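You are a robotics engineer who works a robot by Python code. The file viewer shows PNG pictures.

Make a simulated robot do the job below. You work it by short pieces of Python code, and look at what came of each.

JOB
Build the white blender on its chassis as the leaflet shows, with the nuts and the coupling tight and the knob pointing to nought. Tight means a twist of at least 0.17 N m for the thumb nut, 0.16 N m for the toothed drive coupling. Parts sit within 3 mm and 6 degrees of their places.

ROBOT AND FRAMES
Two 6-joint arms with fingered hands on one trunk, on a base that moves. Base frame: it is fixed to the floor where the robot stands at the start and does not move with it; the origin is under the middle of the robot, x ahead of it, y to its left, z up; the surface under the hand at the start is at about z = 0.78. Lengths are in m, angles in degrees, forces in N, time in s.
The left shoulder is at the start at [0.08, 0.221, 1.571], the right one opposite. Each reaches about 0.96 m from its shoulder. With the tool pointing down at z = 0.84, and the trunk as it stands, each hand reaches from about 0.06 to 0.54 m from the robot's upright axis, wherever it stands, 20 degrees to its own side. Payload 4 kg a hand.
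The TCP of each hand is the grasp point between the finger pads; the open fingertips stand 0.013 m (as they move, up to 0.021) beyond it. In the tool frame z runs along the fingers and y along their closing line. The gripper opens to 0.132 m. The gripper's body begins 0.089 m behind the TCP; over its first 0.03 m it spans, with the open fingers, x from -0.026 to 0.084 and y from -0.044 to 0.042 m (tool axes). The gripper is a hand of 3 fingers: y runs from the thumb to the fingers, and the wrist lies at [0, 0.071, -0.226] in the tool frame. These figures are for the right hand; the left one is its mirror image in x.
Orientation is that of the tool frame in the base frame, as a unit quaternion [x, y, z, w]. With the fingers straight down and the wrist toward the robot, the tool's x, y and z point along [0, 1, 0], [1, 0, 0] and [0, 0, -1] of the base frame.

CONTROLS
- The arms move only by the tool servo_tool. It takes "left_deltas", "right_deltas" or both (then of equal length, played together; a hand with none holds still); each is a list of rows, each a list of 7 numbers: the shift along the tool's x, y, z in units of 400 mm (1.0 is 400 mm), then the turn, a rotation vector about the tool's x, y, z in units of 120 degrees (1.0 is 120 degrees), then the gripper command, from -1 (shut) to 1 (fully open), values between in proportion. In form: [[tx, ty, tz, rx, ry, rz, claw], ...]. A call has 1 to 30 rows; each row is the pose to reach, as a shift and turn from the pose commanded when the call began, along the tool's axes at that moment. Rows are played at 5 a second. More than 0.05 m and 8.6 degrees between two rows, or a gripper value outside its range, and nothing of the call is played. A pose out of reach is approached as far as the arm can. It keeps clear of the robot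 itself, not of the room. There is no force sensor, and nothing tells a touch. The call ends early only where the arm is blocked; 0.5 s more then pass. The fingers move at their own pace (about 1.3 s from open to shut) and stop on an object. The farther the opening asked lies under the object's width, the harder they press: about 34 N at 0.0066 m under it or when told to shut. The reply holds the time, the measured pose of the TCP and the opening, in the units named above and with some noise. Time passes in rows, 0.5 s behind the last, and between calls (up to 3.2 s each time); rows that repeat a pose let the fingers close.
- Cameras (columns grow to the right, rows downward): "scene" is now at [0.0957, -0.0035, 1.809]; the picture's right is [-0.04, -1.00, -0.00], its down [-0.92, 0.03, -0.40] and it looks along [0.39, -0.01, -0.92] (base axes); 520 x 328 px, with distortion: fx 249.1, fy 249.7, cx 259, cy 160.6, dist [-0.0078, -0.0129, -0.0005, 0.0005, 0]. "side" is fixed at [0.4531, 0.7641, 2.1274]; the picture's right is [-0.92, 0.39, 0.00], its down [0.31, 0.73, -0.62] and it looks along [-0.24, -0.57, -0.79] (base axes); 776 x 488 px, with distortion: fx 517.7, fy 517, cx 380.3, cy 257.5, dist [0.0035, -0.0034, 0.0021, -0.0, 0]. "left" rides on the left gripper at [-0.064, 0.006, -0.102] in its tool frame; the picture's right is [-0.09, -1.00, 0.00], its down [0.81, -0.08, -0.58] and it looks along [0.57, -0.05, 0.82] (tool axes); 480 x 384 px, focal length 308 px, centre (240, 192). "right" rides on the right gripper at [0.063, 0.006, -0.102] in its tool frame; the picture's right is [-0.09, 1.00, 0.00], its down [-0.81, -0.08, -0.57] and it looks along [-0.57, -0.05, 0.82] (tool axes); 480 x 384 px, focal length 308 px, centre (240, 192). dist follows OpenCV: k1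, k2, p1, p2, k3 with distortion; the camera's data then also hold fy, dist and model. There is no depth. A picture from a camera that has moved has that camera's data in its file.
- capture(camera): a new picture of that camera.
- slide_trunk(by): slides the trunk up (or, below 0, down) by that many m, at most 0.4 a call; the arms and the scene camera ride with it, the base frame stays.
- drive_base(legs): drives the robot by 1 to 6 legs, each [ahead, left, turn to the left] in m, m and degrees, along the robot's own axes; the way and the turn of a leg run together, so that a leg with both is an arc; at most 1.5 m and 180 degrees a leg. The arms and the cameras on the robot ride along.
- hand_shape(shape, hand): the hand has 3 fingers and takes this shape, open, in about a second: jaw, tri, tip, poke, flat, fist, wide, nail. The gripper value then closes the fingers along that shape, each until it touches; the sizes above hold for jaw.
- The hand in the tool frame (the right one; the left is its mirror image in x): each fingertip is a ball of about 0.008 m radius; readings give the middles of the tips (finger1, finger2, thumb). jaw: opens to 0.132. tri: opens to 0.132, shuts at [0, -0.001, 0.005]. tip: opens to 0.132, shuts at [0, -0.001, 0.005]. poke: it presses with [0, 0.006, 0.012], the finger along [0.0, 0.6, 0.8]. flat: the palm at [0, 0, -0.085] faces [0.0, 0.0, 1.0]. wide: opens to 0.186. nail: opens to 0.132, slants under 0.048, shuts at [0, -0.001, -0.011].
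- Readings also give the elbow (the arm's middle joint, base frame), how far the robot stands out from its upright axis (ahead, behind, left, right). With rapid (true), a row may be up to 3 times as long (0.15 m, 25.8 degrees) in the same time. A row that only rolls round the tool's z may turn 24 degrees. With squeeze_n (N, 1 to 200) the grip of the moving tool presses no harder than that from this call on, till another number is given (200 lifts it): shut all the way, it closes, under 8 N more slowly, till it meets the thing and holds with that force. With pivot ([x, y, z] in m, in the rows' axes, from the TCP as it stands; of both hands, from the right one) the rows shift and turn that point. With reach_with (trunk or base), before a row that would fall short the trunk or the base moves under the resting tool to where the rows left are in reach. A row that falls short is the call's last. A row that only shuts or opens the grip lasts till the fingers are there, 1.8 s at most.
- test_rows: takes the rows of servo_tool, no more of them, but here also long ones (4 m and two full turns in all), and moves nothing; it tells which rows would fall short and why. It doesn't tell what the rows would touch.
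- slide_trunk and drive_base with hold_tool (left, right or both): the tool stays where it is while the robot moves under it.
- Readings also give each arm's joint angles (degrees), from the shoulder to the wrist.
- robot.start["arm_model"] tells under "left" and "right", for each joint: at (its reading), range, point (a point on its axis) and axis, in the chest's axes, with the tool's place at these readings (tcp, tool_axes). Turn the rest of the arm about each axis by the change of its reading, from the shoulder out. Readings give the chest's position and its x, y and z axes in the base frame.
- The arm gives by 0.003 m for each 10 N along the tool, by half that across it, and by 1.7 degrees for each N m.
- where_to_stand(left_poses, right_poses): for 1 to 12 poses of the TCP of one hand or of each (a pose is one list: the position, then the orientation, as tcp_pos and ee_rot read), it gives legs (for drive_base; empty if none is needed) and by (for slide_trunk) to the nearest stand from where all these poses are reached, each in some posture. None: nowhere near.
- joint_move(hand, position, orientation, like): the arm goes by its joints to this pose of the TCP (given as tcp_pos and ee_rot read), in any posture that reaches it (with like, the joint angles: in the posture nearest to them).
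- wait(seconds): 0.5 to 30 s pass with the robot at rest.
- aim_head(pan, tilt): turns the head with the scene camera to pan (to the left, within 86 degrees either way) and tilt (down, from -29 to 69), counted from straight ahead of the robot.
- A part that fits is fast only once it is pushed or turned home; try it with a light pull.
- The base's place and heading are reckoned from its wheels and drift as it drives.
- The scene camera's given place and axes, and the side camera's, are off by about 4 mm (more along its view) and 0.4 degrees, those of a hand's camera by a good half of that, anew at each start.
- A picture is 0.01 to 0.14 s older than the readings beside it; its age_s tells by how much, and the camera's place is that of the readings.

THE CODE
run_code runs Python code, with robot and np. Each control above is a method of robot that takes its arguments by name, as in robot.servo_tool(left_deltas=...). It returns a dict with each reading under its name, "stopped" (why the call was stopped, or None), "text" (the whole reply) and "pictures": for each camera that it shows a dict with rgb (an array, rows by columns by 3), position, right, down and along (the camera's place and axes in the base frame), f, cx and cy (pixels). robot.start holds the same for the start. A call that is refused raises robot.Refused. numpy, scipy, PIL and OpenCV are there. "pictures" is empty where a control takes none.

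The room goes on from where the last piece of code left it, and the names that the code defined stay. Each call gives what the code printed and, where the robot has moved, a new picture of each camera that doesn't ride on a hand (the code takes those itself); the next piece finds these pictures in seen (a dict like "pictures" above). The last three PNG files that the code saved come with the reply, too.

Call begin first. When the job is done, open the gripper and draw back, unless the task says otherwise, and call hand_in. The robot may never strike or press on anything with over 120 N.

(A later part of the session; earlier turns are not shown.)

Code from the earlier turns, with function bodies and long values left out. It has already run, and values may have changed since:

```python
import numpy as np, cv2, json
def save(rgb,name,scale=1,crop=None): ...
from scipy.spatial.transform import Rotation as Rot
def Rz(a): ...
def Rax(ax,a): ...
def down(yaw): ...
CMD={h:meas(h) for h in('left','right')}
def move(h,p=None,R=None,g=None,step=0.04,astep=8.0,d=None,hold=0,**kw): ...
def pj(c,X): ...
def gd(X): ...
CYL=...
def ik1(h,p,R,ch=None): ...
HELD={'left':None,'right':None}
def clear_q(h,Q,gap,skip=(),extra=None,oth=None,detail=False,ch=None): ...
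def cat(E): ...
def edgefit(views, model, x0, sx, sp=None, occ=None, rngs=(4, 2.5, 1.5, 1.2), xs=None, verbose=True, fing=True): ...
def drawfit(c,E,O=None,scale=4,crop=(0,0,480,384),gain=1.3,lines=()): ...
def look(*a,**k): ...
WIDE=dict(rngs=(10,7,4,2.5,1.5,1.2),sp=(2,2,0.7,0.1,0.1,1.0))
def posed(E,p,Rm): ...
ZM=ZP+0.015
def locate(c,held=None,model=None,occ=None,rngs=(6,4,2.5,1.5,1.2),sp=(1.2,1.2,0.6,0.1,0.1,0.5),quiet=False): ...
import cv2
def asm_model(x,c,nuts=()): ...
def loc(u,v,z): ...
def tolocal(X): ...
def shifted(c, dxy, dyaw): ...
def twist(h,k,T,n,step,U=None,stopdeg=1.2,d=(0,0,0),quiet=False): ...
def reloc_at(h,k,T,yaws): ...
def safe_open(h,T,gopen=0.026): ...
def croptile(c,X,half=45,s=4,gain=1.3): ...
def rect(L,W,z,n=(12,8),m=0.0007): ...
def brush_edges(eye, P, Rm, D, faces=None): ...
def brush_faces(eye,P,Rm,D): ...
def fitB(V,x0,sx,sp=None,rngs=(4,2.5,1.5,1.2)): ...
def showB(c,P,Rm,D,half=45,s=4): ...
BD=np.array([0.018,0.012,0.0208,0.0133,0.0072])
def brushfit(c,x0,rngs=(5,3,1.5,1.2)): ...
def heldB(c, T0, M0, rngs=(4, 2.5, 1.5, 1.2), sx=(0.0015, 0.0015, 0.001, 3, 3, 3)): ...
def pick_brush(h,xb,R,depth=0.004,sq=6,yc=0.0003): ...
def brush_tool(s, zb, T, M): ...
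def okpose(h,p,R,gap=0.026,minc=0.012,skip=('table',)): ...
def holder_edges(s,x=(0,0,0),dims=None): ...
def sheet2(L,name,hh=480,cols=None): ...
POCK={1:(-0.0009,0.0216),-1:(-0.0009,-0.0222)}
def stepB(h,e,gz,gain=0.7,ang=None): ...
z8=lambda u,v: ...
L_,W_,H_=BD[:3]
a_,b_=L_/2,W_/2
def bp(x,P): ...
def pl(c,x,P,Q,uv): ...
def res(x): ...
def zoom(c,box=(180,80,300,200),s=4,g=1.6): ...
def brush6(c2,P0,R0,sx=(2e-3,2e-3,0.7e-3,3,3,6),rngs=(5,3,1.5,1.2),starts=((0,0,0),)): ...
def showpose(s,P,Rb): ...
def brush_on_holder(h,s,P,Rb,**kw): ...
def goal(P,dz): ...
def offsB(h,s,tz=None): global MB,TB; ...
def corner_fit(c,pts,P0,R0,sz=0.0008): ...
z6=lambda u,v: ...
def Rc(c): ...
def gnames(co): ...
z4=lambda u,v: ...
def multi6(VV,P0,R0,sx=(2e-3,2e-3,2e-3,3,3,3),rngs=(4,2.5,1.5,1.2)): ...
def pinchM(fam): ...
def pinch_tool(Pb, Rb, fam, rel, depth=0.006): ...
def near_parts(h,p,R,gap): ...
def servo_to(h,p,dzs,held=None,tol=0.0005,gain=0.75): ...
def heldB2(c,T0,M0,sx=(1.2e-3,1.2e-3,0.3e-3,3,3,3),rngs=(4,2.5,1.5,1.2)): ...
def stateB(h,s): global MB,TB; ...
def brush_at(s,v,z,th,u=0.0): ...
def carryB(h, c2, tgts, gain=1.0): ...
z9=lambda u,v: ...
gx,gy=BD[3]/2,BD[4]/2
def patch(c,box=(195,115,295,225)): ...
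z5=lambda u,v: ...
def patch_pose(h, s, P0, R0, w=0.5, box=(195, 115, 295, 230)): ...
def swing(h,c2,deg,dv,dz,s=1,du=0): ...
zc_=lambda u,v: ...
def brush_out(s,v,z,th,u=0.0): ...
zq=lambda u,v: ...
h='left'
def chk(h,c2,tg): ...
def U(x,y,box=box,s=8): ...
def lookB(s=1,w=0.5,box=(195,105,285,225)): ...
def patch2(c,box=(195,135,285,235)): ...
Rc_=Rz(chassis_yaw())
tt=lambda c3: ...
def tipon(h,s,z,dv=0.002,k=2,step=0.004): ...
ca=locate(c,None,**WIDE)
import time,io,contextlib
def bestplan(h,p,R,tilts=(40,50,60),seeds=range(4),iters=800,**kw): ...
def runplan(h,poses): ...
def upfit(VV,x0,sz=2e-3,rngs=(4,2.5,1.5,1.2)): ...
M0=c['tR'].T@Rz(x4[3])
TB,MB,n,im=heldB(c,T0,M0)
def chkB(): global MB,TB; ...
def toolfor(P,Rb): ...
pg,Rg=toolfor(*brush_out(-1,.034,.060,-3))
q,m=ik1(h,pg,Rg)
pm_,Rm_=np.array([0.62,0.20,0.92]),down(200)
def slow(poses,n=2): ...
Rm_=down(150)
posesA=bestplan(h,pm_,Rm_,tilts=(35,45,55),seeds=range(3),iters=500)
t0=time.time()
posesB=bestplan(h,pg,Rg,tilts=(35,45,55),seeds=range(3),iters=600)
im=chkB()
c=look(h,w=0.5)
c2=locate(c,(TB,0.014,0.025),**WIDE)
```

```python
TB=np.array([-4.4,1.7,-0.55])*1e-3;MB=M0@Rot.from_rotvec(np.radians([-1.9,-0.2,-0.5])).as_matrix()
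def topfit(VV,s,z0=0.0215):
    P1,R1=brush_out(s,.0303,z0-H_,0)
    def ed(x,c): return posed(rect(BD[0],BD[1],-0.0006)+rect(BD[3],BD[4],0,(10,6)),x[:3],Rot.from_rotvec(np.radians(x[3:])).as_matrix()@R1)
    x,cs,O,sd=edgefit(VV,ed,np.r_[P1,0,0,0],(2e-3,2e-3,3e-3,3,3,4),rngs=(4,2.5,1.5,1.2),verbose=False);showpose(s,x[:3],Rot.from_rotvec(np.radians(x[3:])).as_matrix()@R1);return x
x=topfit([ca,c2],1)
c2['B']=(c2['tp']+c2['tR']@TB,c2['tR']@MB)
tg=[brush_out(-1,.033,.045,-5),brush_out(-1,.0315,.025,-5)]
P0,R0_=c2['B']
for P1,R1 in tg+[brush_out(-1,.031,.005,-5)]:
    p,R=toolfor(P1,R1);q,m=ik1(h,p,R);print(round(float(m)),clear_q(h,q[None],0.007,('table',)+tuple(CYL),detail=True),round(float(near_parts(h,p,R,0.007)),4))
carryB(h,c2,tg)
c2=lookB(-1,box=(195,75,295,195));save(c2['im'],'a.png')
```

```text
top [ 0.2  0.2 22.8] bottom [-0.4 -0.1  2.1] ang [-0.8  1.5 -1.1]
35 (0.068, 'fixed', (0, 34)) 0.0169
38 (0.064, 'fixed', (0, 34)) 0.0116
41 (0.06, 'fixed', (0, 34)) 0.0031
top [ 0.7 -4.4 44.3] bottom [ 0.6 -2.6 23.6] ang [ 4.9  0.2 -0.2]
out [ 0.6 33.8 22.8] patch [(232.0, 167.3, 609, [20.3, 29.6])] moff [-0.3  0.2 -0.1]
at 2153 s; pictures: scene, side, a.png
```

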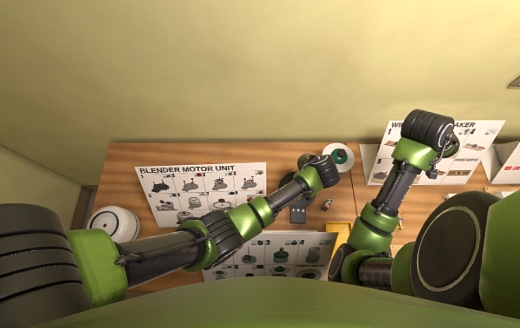

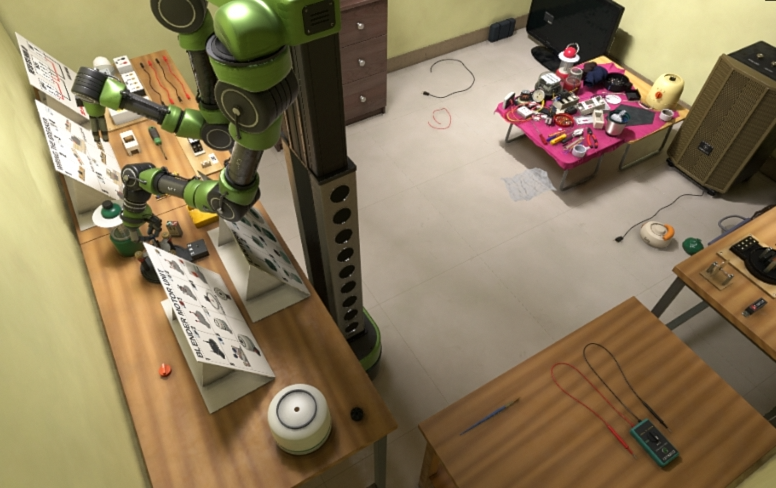

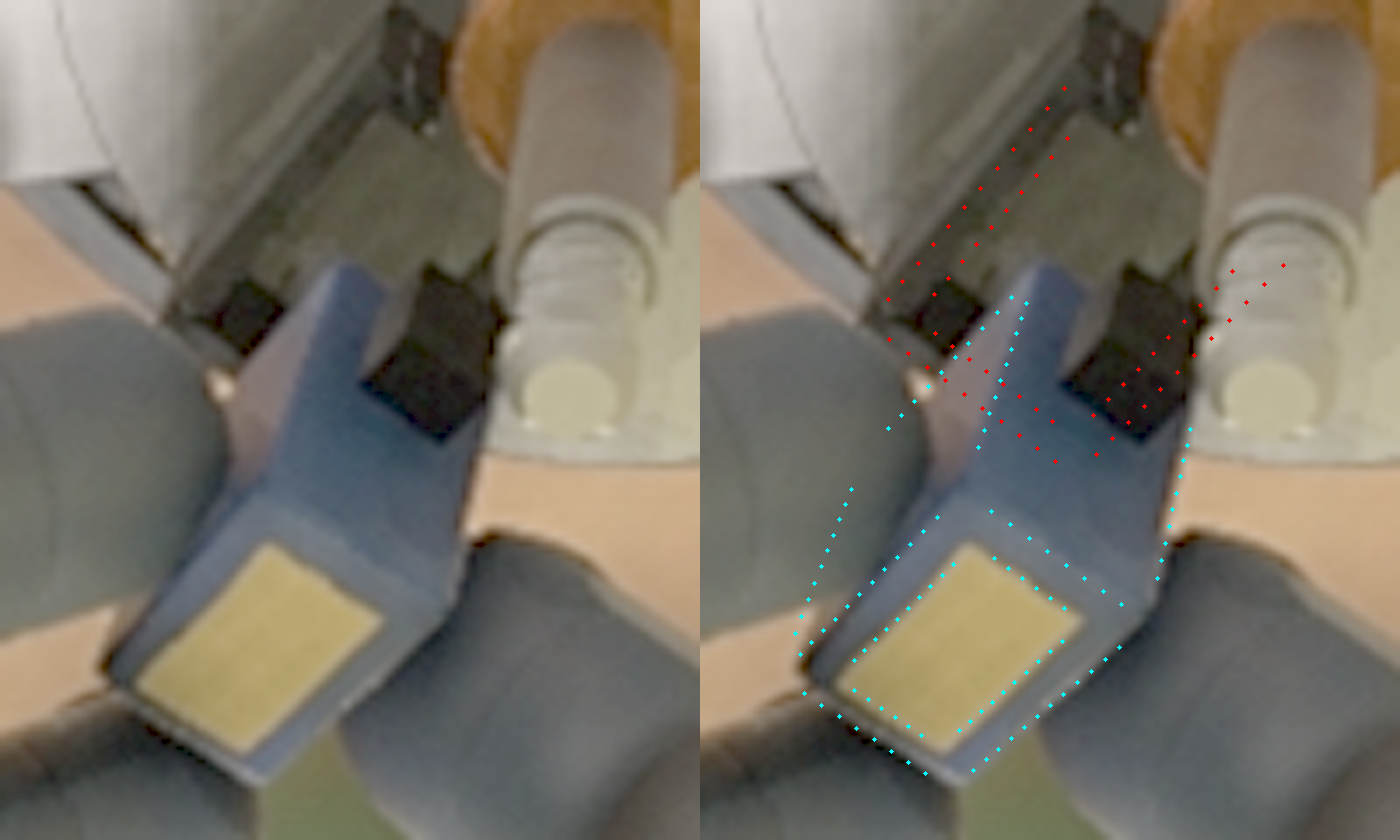

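```python
print(WIDE)
c=c2['raw'];print(np.round((c2['tp']-c['tp'])*1000,1))
save(drawfit(c2,asm_model(c2['moff'],c2),c2['O'],3,(80,0,480,280)),'b.png')
```

```text
{'rngs': (10, 7, 4, 2.5, 1.5, 1.2), 'sp': (2, 2, 0.7, 0.1, 0.1, 1.0)}
[0.1 1.2 0.7]
at 2153 s; pictures: b.png
```

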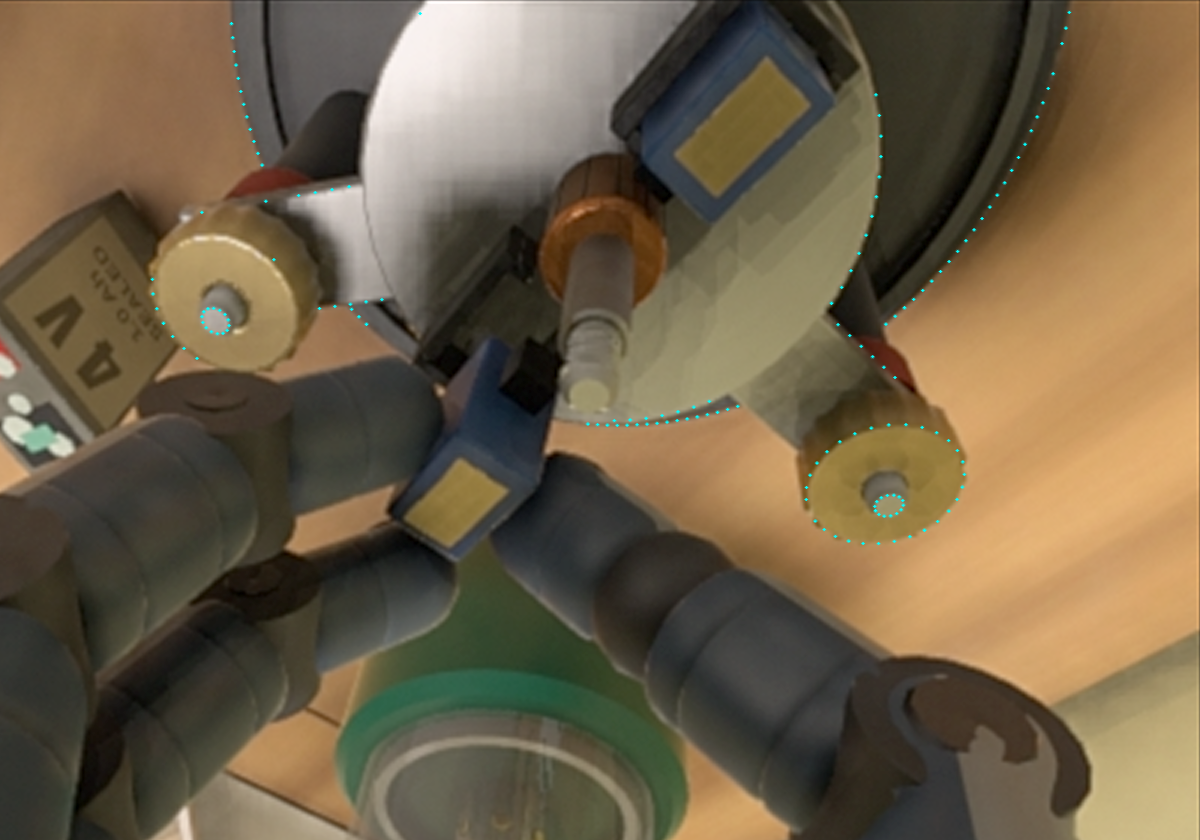

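```python
BX=(195,75,295,195)
def goB(s,v,z,u=0.0,gain=1.0,step=0.002):
    Pq,Rq=c2['B'];e=Pq+Rq@[-a_,0,-H_];d=loc(POCK[s][0]+u,s*v,ZM+z)-e;print('d',np.round(d*1000,1));move(h,d=gain*d,step=step,verbose=False)
goB(-1,.0318,.019)
c2=lookB(-1,box=BX);i1=c2['im']
goB(-1,.0312,.0145)
c2=lookB(-1,box=BX);save(np.vstack([i1[:560],c2['im'][:640]]),'a.png')
```

```text
d [-0.8  2.  -3.8]
top [-0.6 -2.  41.5] bottom [-0.7 -0.2 20.8] ang [ 5.   0.3 -0.3]
out [-0.7 31.4 20. ] patch [(273.5, 142.7, 340, [15.8, 20.9]), (232.0, 167.2, 608, [20.4, 29.6])] moff [-0.4  0.3 -0.1]
d [ 0.7  0.3 -5.5]
top [ 0.2 -1.9 36.1] bottom [ 0.1 -0.  15.3] ang [ 5.1  0.2 -0.1]
out [ 0.  31.2 14.5] patch [(272.7, 147.0, 574, [23.3, 24.5]), (231.8, 167.3, 616, [20.4, 29.9]), (240.2, 191.2, 297, [17.3, 24.7])] moff [-0.3  0.2  0.1]
at 2156 s; pictures: scene, side, a.png
```

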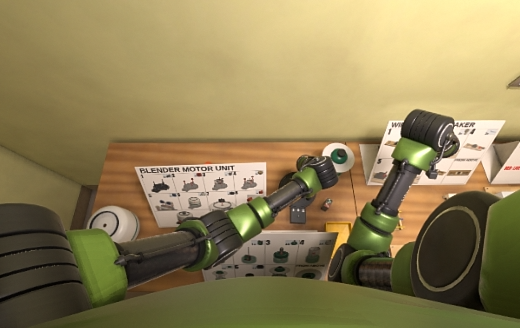

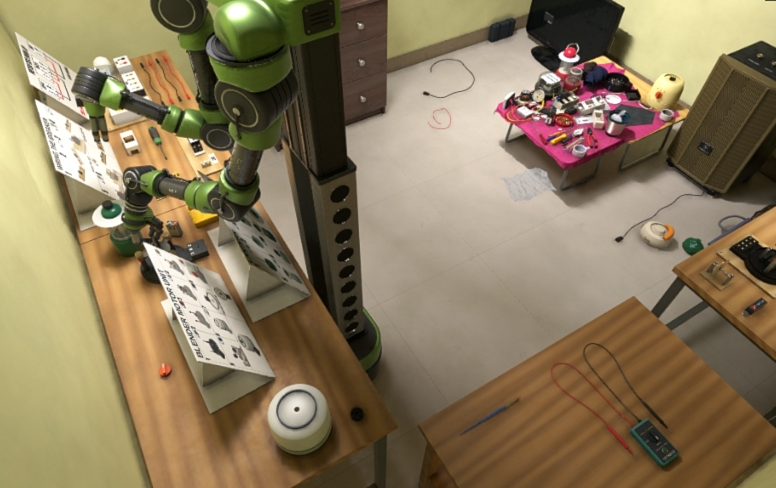

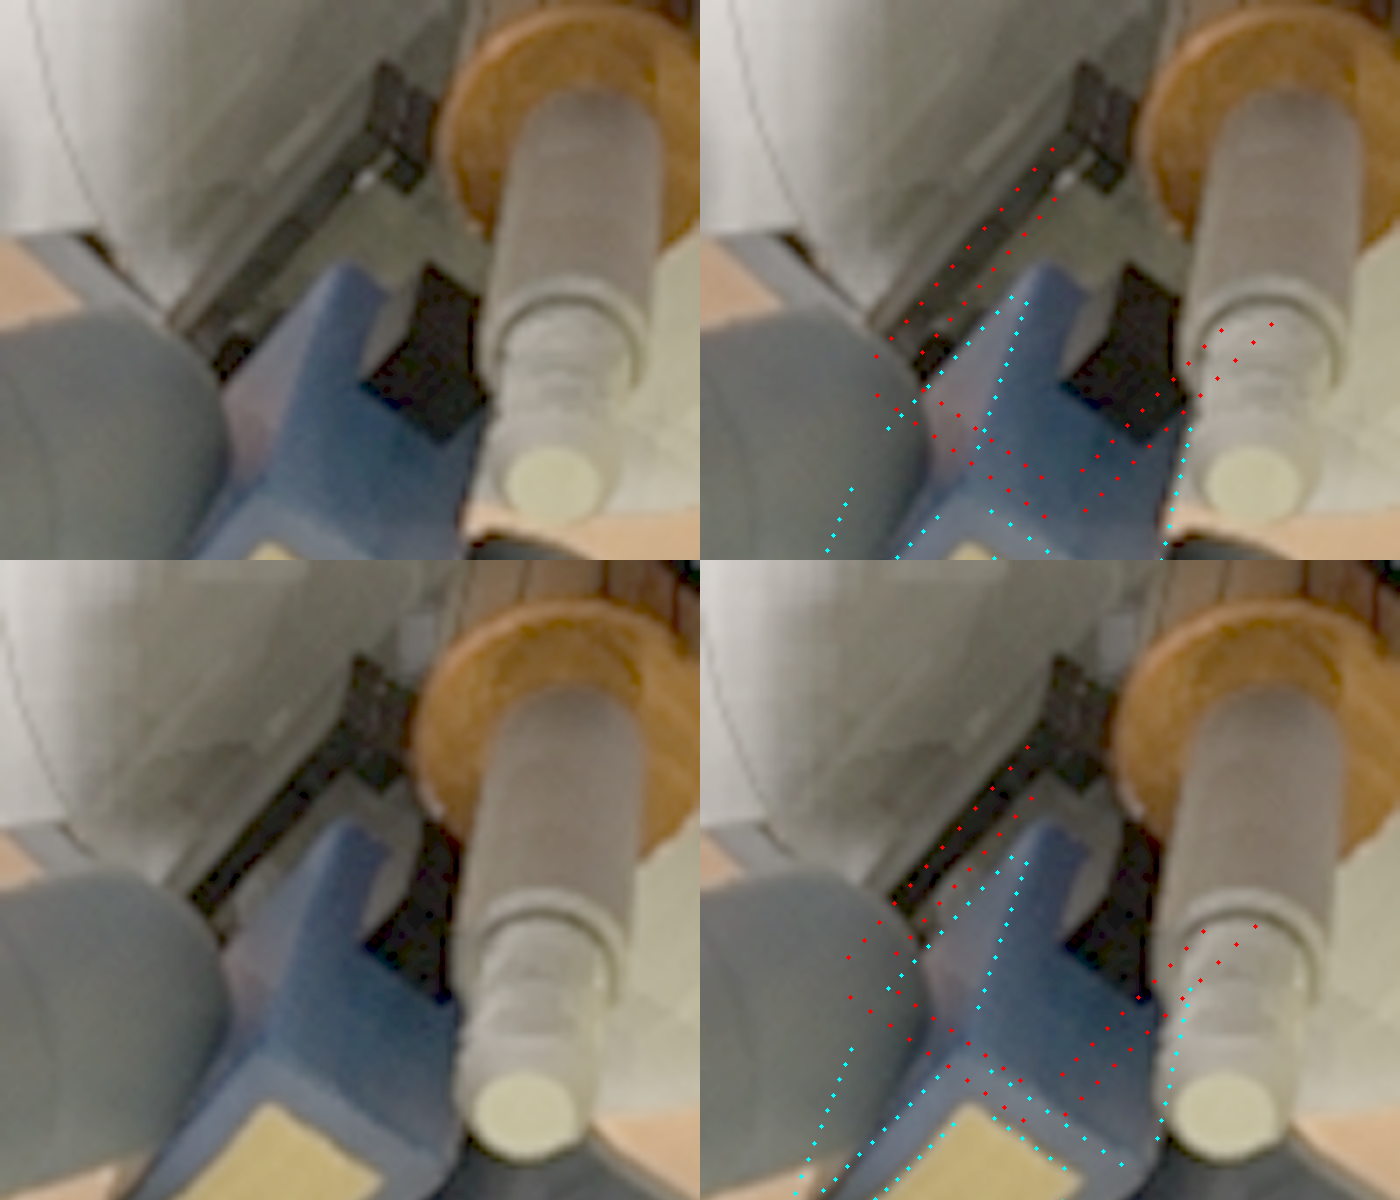

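```python
move(h,d=(0,0,-0.003),step=0.0015,verbose=False)
c2=lookB(-1,box=BX);save(c2['im'],'a.png')
```

```text
top [-0.3 -0.8 33.4] bottom [-0.4  1.1 12.7] ang [ 5.   0.2 -0.4]
out [-0.4 30.1 11.9] patch [(230.0, 169.6, 435, [17.7, 24.3])] moff [-0.5  0.5 -0.2]
at 2157 s; pictures: scene, side, a.png
```

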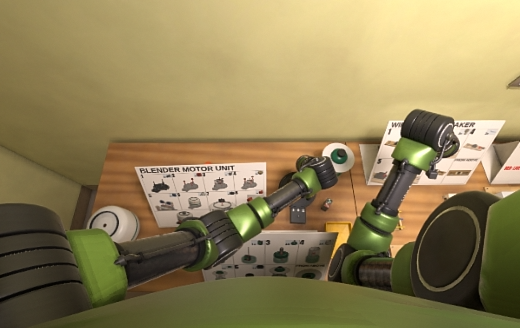

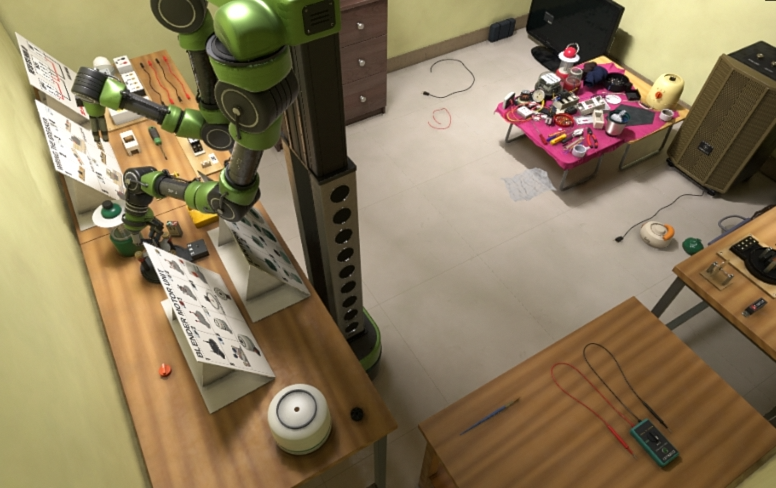

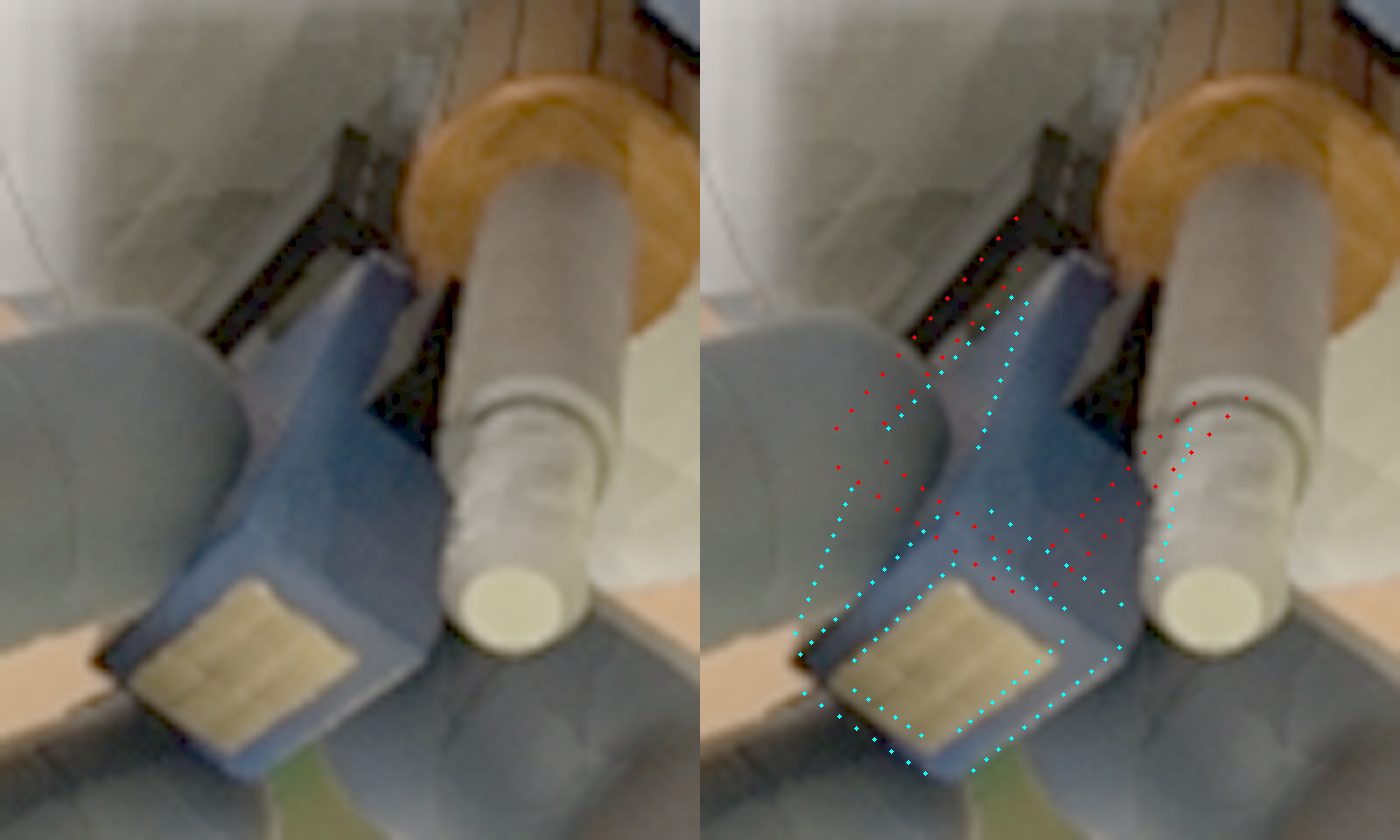

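```python
U7=lambda x,y:U(x,y,BX,7)
def fitc(c2,P0,R0,pts,s=-1):
    Pq,Rq=corner_fit(c2,pts,P0,R0,0.001);showpose(s,Pq,Rq)
    print([np.round((pj(c2,Pq+Rq@np.array(q))-uv)*7).tolist() for q,uv in pts])
    for nm,q in(('out',[-a_,0,-H_]),('in',[a_,0,-H_])): print(nm,np.round((tolocal(Pq+Rq@q)-[POCK[s][0],0,ZM])*[1,s,1]*1000,1),end=' ')
    print([np.round(Rq.T@(c2['tp']+c2['tR']@t-Pq)*1000,1).tolist() for t in c2['tips']])
    return Pq,Rq
pts=[((gx,gy,0),U7(256,578)),((gx,-gy,0),U7(360,658)),((-gx,-gy,0),U7(232,755)),((-gx,gy,0),U7(130,683)),((a_,-b_,-.0005),U7(424,660)),((-a_,-b_,-.0005),U7(247,783)),((-a_,b_,-.0005),U7(100,665)),((a_,b_,-.0005),U7(250,540)),((a_,b_,-H_),U7(378,248))]
Pq,Rq=fitc(c2,*c2['B'],pts)
```

```text
cost 40.1
top [-0.4 -1.2 34.8] bottom [ 0.   5.2 15. ] ang [18.  -1.1  0.1]
[[-2.0, 5.0], [6.0, 5.0], [6.0, -6.0], [4.0, -5.0], [6.0, 5.0], [7.0, -4.0], [-16.0, -3.0], [-7.0, -11.0], [-4.0, 13.0]]
out [ 0.  25.6 12.2] in [-0.   8.4 17.8] [[-1.2, 11.5, -6.7], [-17.0, -4.7, 2.0], [0.6, -12.9, -6.6]]
at 2157 s; pictures: none, as the robot has not moved
```

```python
c2['B']=(Pq,Rq);TB=c2['tR'].T@(Pq-c2['tp']);MB=c2['tR'].T@Rq
for t in [(.0302,.009,-17),(.0308,.008,-10),(.0313,.0065,-5),(.0313,.004,-2)]:
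    p,R=toolfor(*brush_out(-1,*t));q,m=ik1(h,p,R);print(t,round(float(m)),clear_q(h,q[None],0.007,('table',)+tuple(CYL),detail=True),round(float(near_parts(h,p,R,0.007)),4))
move(h,d=Rc_@[0,-0.002,0.001],verbose=False)
move(h,d=Rc_@[0,-0.0022,0.0],verbose=False)
c2=lookB(-1,box=BX);save(c2['im'],'a.png')
```

```text
(0.0302, 0.009, -17) 41 (0.062, 'fixed', (0, 34)) 0.0062
(0.0308, 0.008, -10) 46 (0.048, 'fixed', (0, 34)) 0.0045
(0.0313, 0.0065, -5) 51 (0.04, 'fixed', (0, 34)) 0.0025
(0.0313, 0.004, -2) 54 (0.036, 'fixed', (0, 34)) -0.0003
top [-1.4 -5.4 35.1] bottom [-1.   1.  15.3] ang [17.9 -1.2  0.1]
out [-1.  29.7 12.6] patch [(275.7, 146.8, 441, [18.4, 24.9]), (230.8, 168.8, 508, [18.6, 26.9])] moff [-0.5  0.5 -0.3]
at 2159 s; pictures: scene, side, a.png
```

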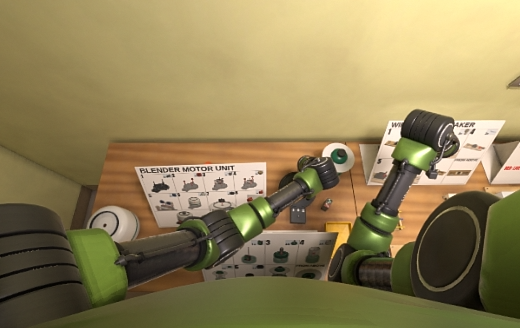

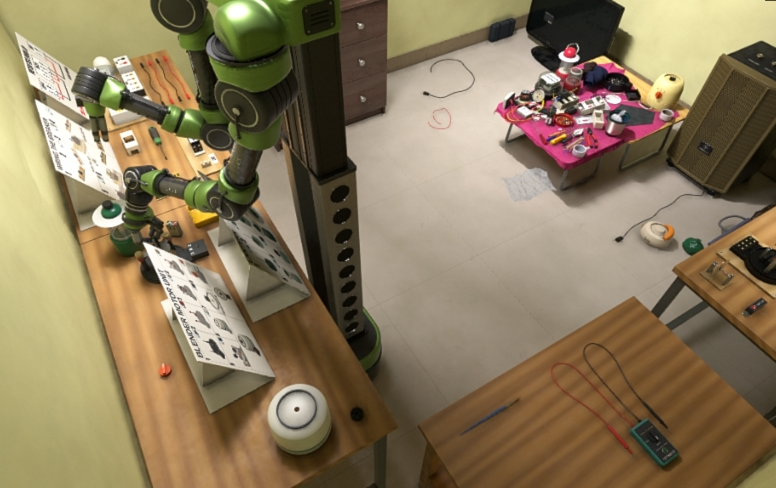

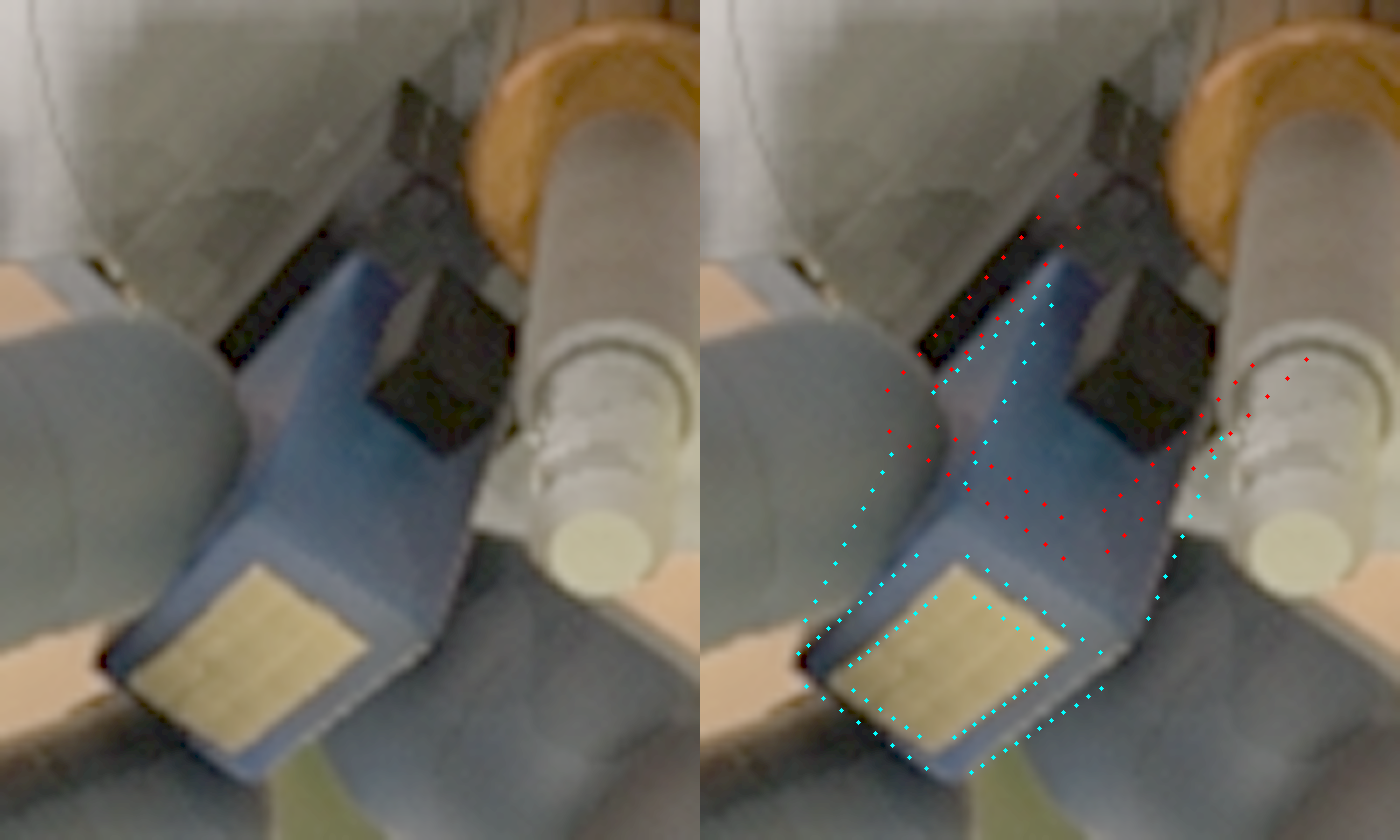

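```python
pts=[((gx,gy,0),U7(260,563)),((gx,-gy,0),U7(370,645)),((-gx,-gy,0),U7(235,753)),((-gx,gy,0),U7(130,683)),((a_,-b_,-.0005),U7(436,642)),((-a_,-b_,-.0005),U7(250,783)),((-a_,b_,-.0005),U7(102,662)),((a_,b_,-H_),U7(360,252))]
Pq,Rq=fitc(c2,*c2['B'],pts)
c2['B']=(Pq,Rq);TB=c2['tR'].T@(Pq-c2['tp']);MB=c2['tR'].T@Rq
```

```text
cost 23.2
top [-1.7 -4.7 35.2] bottom [-1.2  0.2 15. ] ang [13.5 -1.5  1.3]
[[-2.0, 2.0], [1.0, -1.0], [6.0, -4.0], [5.0, -5.0], [0.0, 1.0], [7.0, -2.0], [-19.0, 4.0], [2.0, 6.0]]
out [-1.  30.8 12.9] in [-1.4 13.3 17.1] [[-1.2, 11.3, -6.7], [-17.9, -4.5, 0.7], [0.1, -12.7, -7.6]]
at 2159 s; pictures: none, as the robot has not moved
```

```python
move(h,d=Rc_@[0.0008,-0.0003,0.0],verbose=False)
move(h,d=Rc_@[0,0,-0.0015],verbose=False)
c2=lookB(-1,box=BX);save(c2['im'],'a.png')
```

```text
top [ 0.4 -5.7 33.9] bottom [ 0.8 -0.8 13.7] ang [13.6 -1.4  1.5]
out [ 1.1 31.7 11.6] patch [(275.0, 147.1, 482, [19.2, 26.3]), (231.2, 168.6, 561, [19.5, 28.3])] moff [-0.3  0.4 -0.1]
at 2161 s; pictures: scene, side, a.png
```

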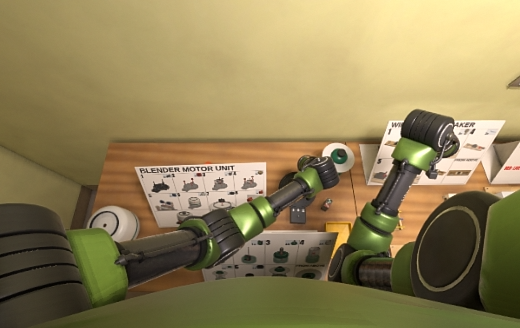

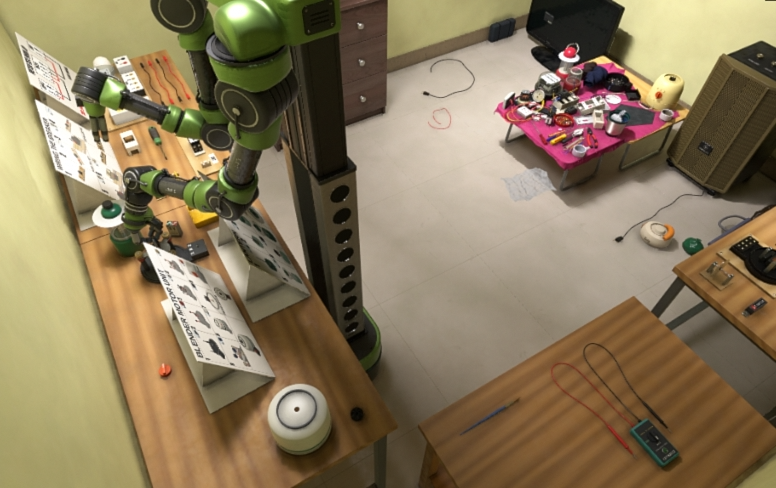

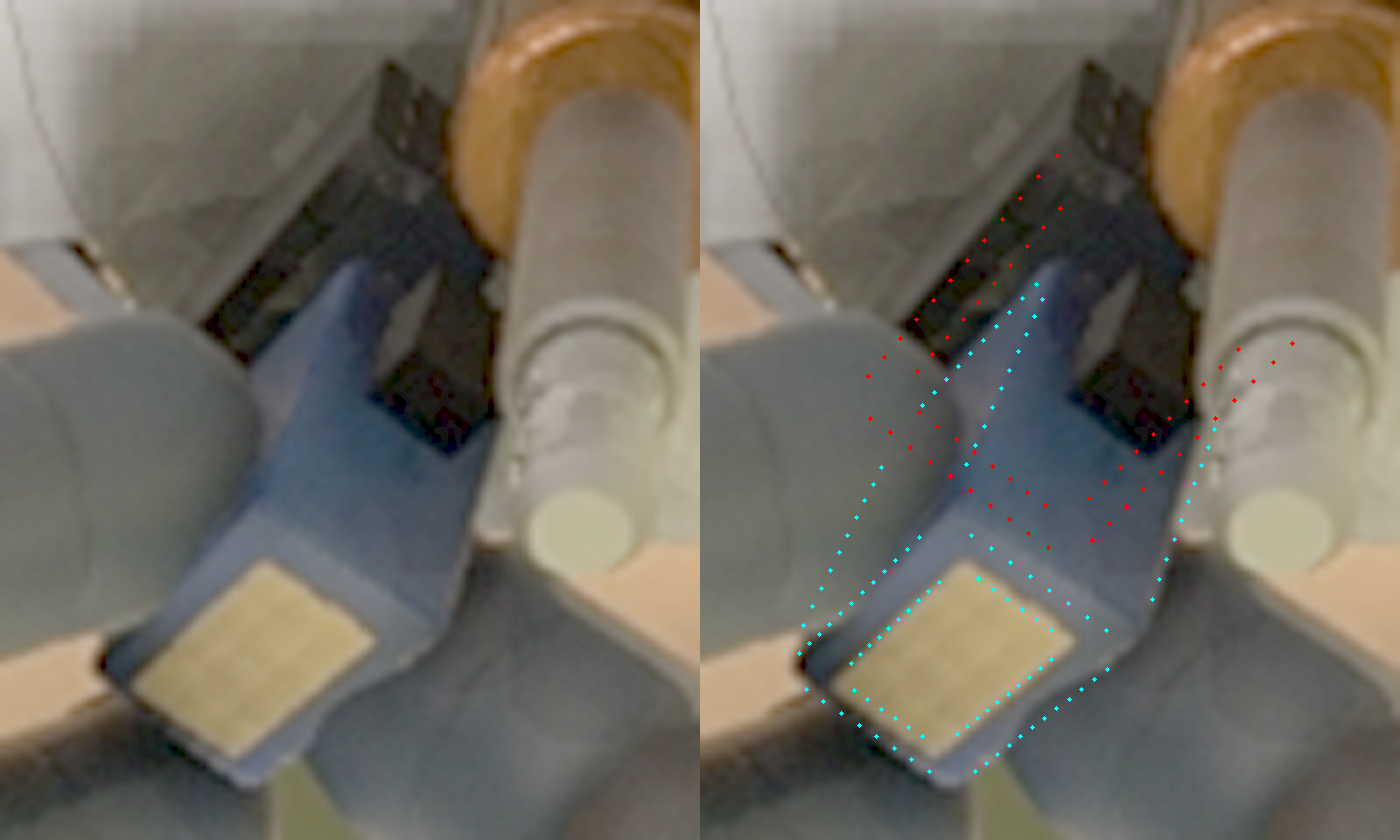

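```python
move(h,d=Rc_@[-0.0009,0.0009,0.0],verbose=False)
c2=lookB(-1,box=BX);save(c2['im'],'a.png')
```

```text
top [-0.1 -4.4 34.3] bottom [ 0.4  0.5 14.1] ang [13.5 -1.5  1.3]
out [ 0.6 30.4 12. ] patch [(274.6, 147.5, 511, [19.6, 26.1]), (232.7, 167.6, 585, [19.8, 29.3])] moff [-0.5  0.6 -0.3]
at 2162 s; pictures: scene, side, a.png
```

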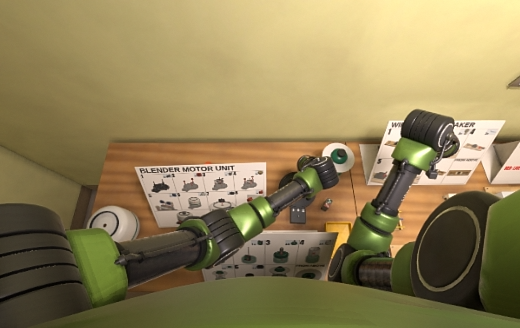

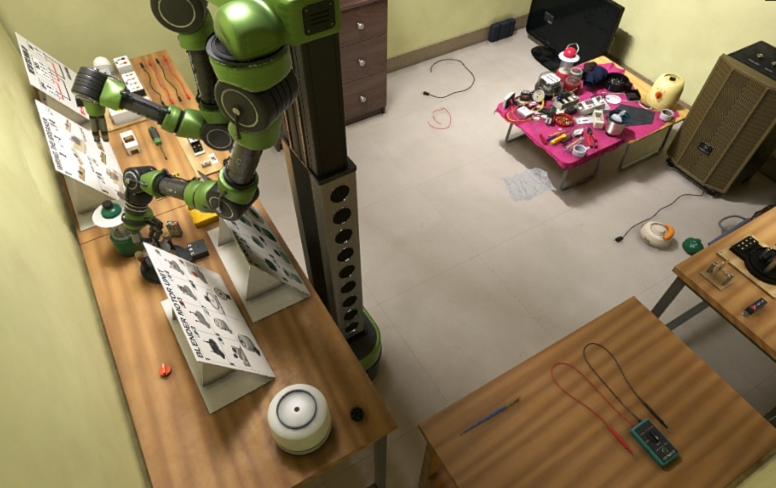

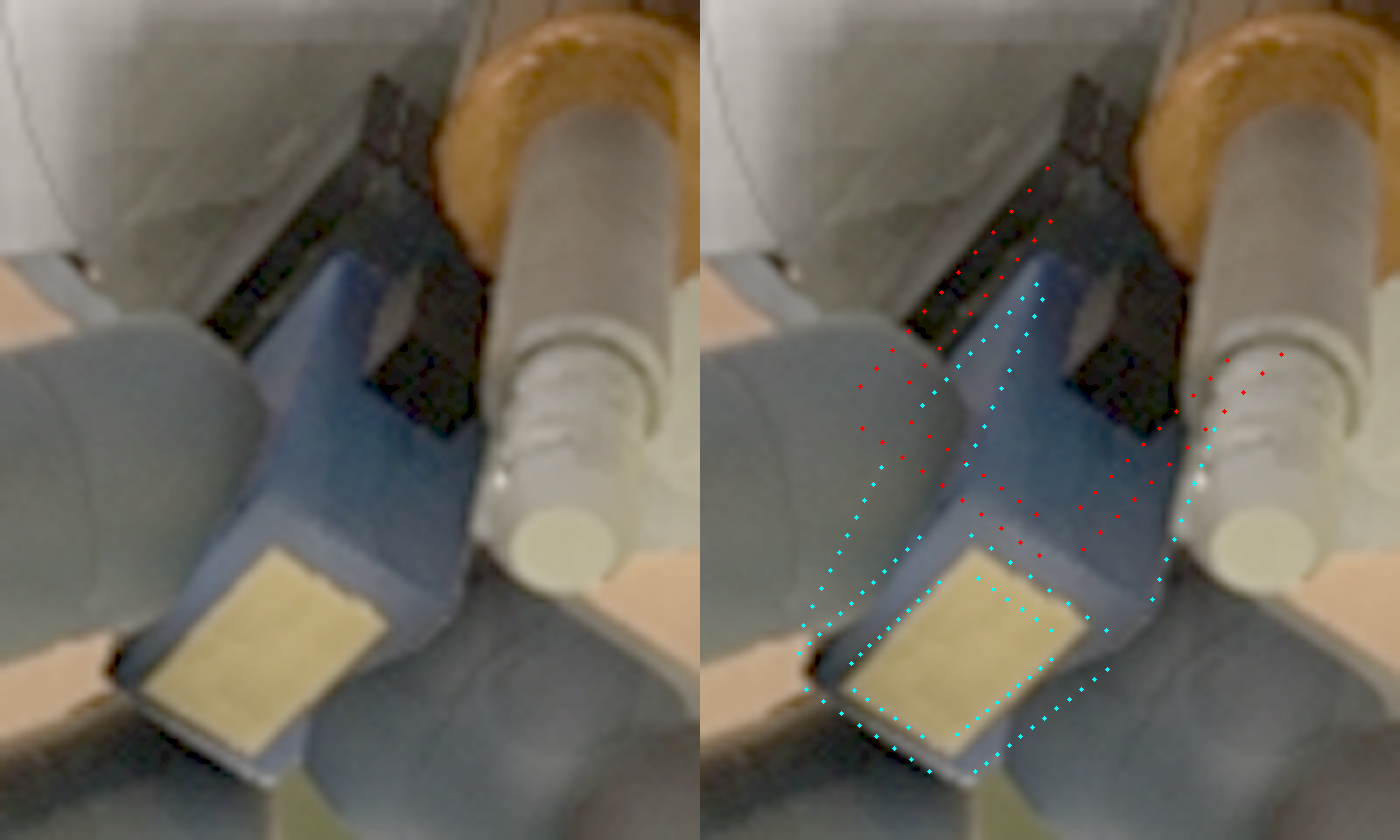

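```python
pts=[((gx,gy,0),U7(275,546)),((gx,-gy,0),U7(388,625)),((-gx,-gy,0),U7(252,757)),((-gx,gy,0),U7(145,690)),((a_,-b_,-.0005),U7(458,612)),((-a_,-b_,-.0005),U7(272,785)),((-a_,b_,-.0005),U7(115,672)),((a_,b_,-H_),U7(345,248))]
Pq,Rq=fitc(c2,*c2['B'],pts)
c2['B']=(Pq,Rq);TB=c2['tR'].T@(Pq-c2['tp']);MB=c2['tR'].T@Rq
```

```text
cost 27.4
top [ 0.2 -3.1 34.6] bottom [ 0.1 -0.1 14. ] ang [8.4 0.  3.7]
[[-2.0, 2.0], [3.0, -3.0], [8.0, -7.0], [5.0, -6.0], [-1.0, 3.0], [5.0, -0.0], [-19.0, 5.0], [2.0, 5.0]]
out [ 0.7 31.1 12.7] in [-0.5 13.4 15.3] [[-0.1, 9.6, -7.1], [-19.3, -3.4, -0.8], [-1.7, -11.2, -6.5]]
at 2162 s; pictures: none, as the robot has not moved
```

```python
move(h,d=(0,0,0.0013),verbose=False)
def rotB(deg_z=0,deg_th=0,s=-1,d=(0,0,0),about=(-a_,0,-H_)):
    p,R=CMD[h];piv=p+R@(TB+MB@np.array(about));dR=Rc_@Rax((1,0,0),s*deg_th)@Rz(deg_z)@Rc_.T
    move(h,piv+dR@(p-piv)+Rc_@np.array(d),dR@R,step=0.002,astep=2,verbose=False)
rotB(-3.0,d=(0,0.0003,0))
def lookB2(s=-1):
    global TB,MB,c2
    c=look(h,w=0.5);TB,MB,n,im=heldB(c,TB,MB,rngs=(3,2,1.5,1.2),sx=(0.7e-3,0.7e-3,0.7e-3,5,5,4));print('n',n,end=' ')
    c2=lookB(s,w=0,box=BX) if False else None
    c2=locate(c,(TB,0.014,0.025),quiet=True,**WIDE);c2['B']=(c2['tp']+c2['tR']@TB,c2['tR']@MB);Pq,Rq=c2['B'];showpose(s,Pq,Rq)
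    for nm,q in(('out',[-a_,0,-H_]),('in',[a_,0,-H_])): print(nm,np.round((tolocal(Pq+Rq@q)-[POCK[s][0],0,ZM])*[1,s,1]*1000,1),end=' ')
    print('moff',np.round(c2['moff']*[1000,1000,1],1))
    z=zoom(c,BX,7,2.2);z2=z.copy()
    for E,col in((holder_edges(s,c2['moff']),(255,0,0)),(brush_edges(c2['position'],Pq,Rq,BD),(0,255,255))):
        for p in pj(c2,cat(E)[0]): cv2.circle(z2,(int((p[0]-BX[0])*7),int((p[1]-BX[1])*7)),2,col,-1)
    c2['im']=np.hstack([z,z2]);save(c2['im'],'a.png')
lookB2()
```

```text
n 53 top [ 0.3 -3.5 35.5] bottom [-0.6  1.7 15.4] ang [14.5  2.5 -0.3]
out [-0.7 29.2 13.1] in [-0.5 11.8 17.6] moff [-0.5  0.2 -0. ]
at 2163 s; pictures: scene, side, a.png
```

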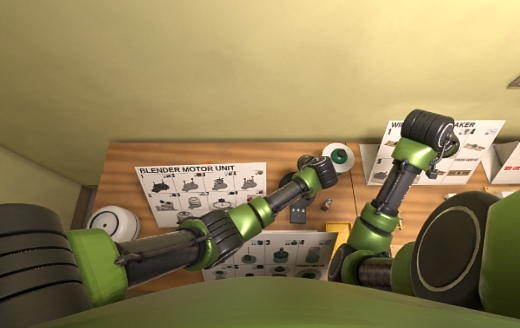

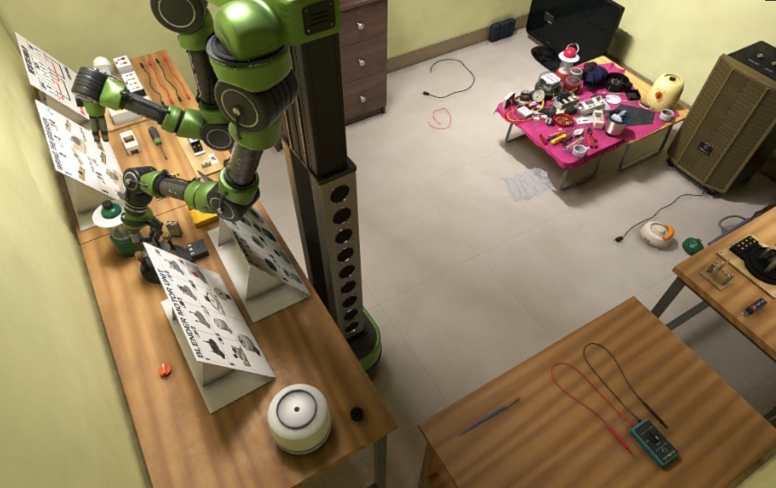

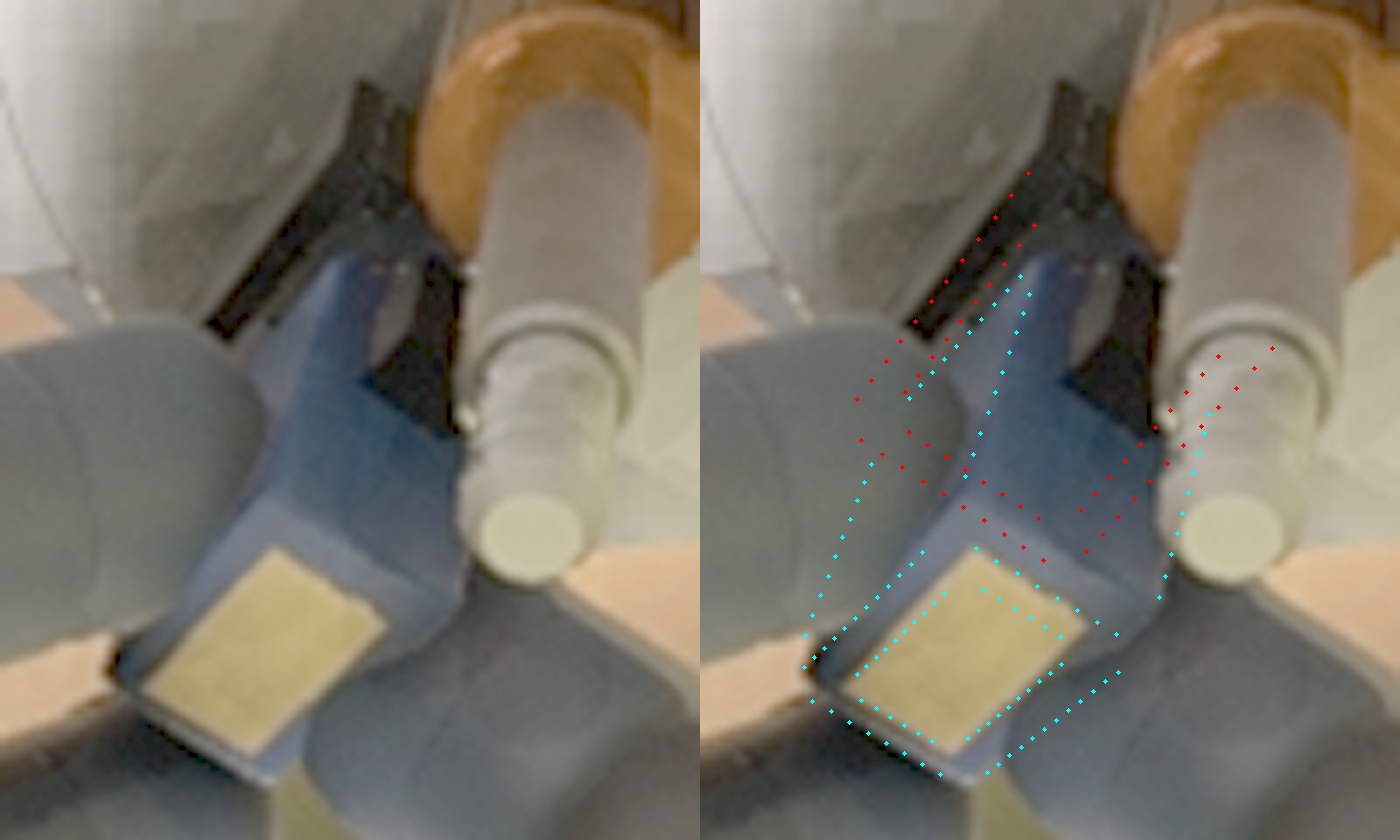

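```python
Pq,Rq=fitc(c2,*c2['B'],pts)
c2['B']=(Pq,Rq);TB=c2['tR'].T@(Pq-c2['tp']);MB=c2['tR'].T@Rq
```

```text
cost 27.5
top [ 0.2 -2.7 35.1] bottom [ 0.3  0.4 14.5] ang [ 8.5 -0.2  1.1]
[[-2.0, 2.0], [3.0, -3.0], [8.0, -7.0], [5.0, -6.0], [-1.0, 3.0], [5.0, 0.0], [-20.0, 5.0], [2.0, 4.0]]
out [ 0.4 30.7 13.2] in [ 0.1 12.9 15.9] [[-0.4, 9.5, -7.3], [-19.5, -3.5, -1.1], [-2.0, -11.2, -6.7]]
at 2163 s; pictures: none, as the robot has not moved
```

```python
move(h,d=Rc_@[-0.0003,0.0002,-0.002],step=0.001,verbose=False)
c2=lookB(-1,box=BX);save(c2['im'],'a.png')
```

```text
top [-1.2 -2.2 34.3] bottom [-1.2  0.9 13.8] ang [ 8.5 -0.2  0.9]
out [-1.  30.2 12.4] patch [(274.3, 148.5, 580, [20.5, 28.2]), (232.6, 167.6, 584, [19.7, 29.3])] moff [-0.6  0.5 -0.2]
at 2165 s; pictures: scene, side, a.png
```

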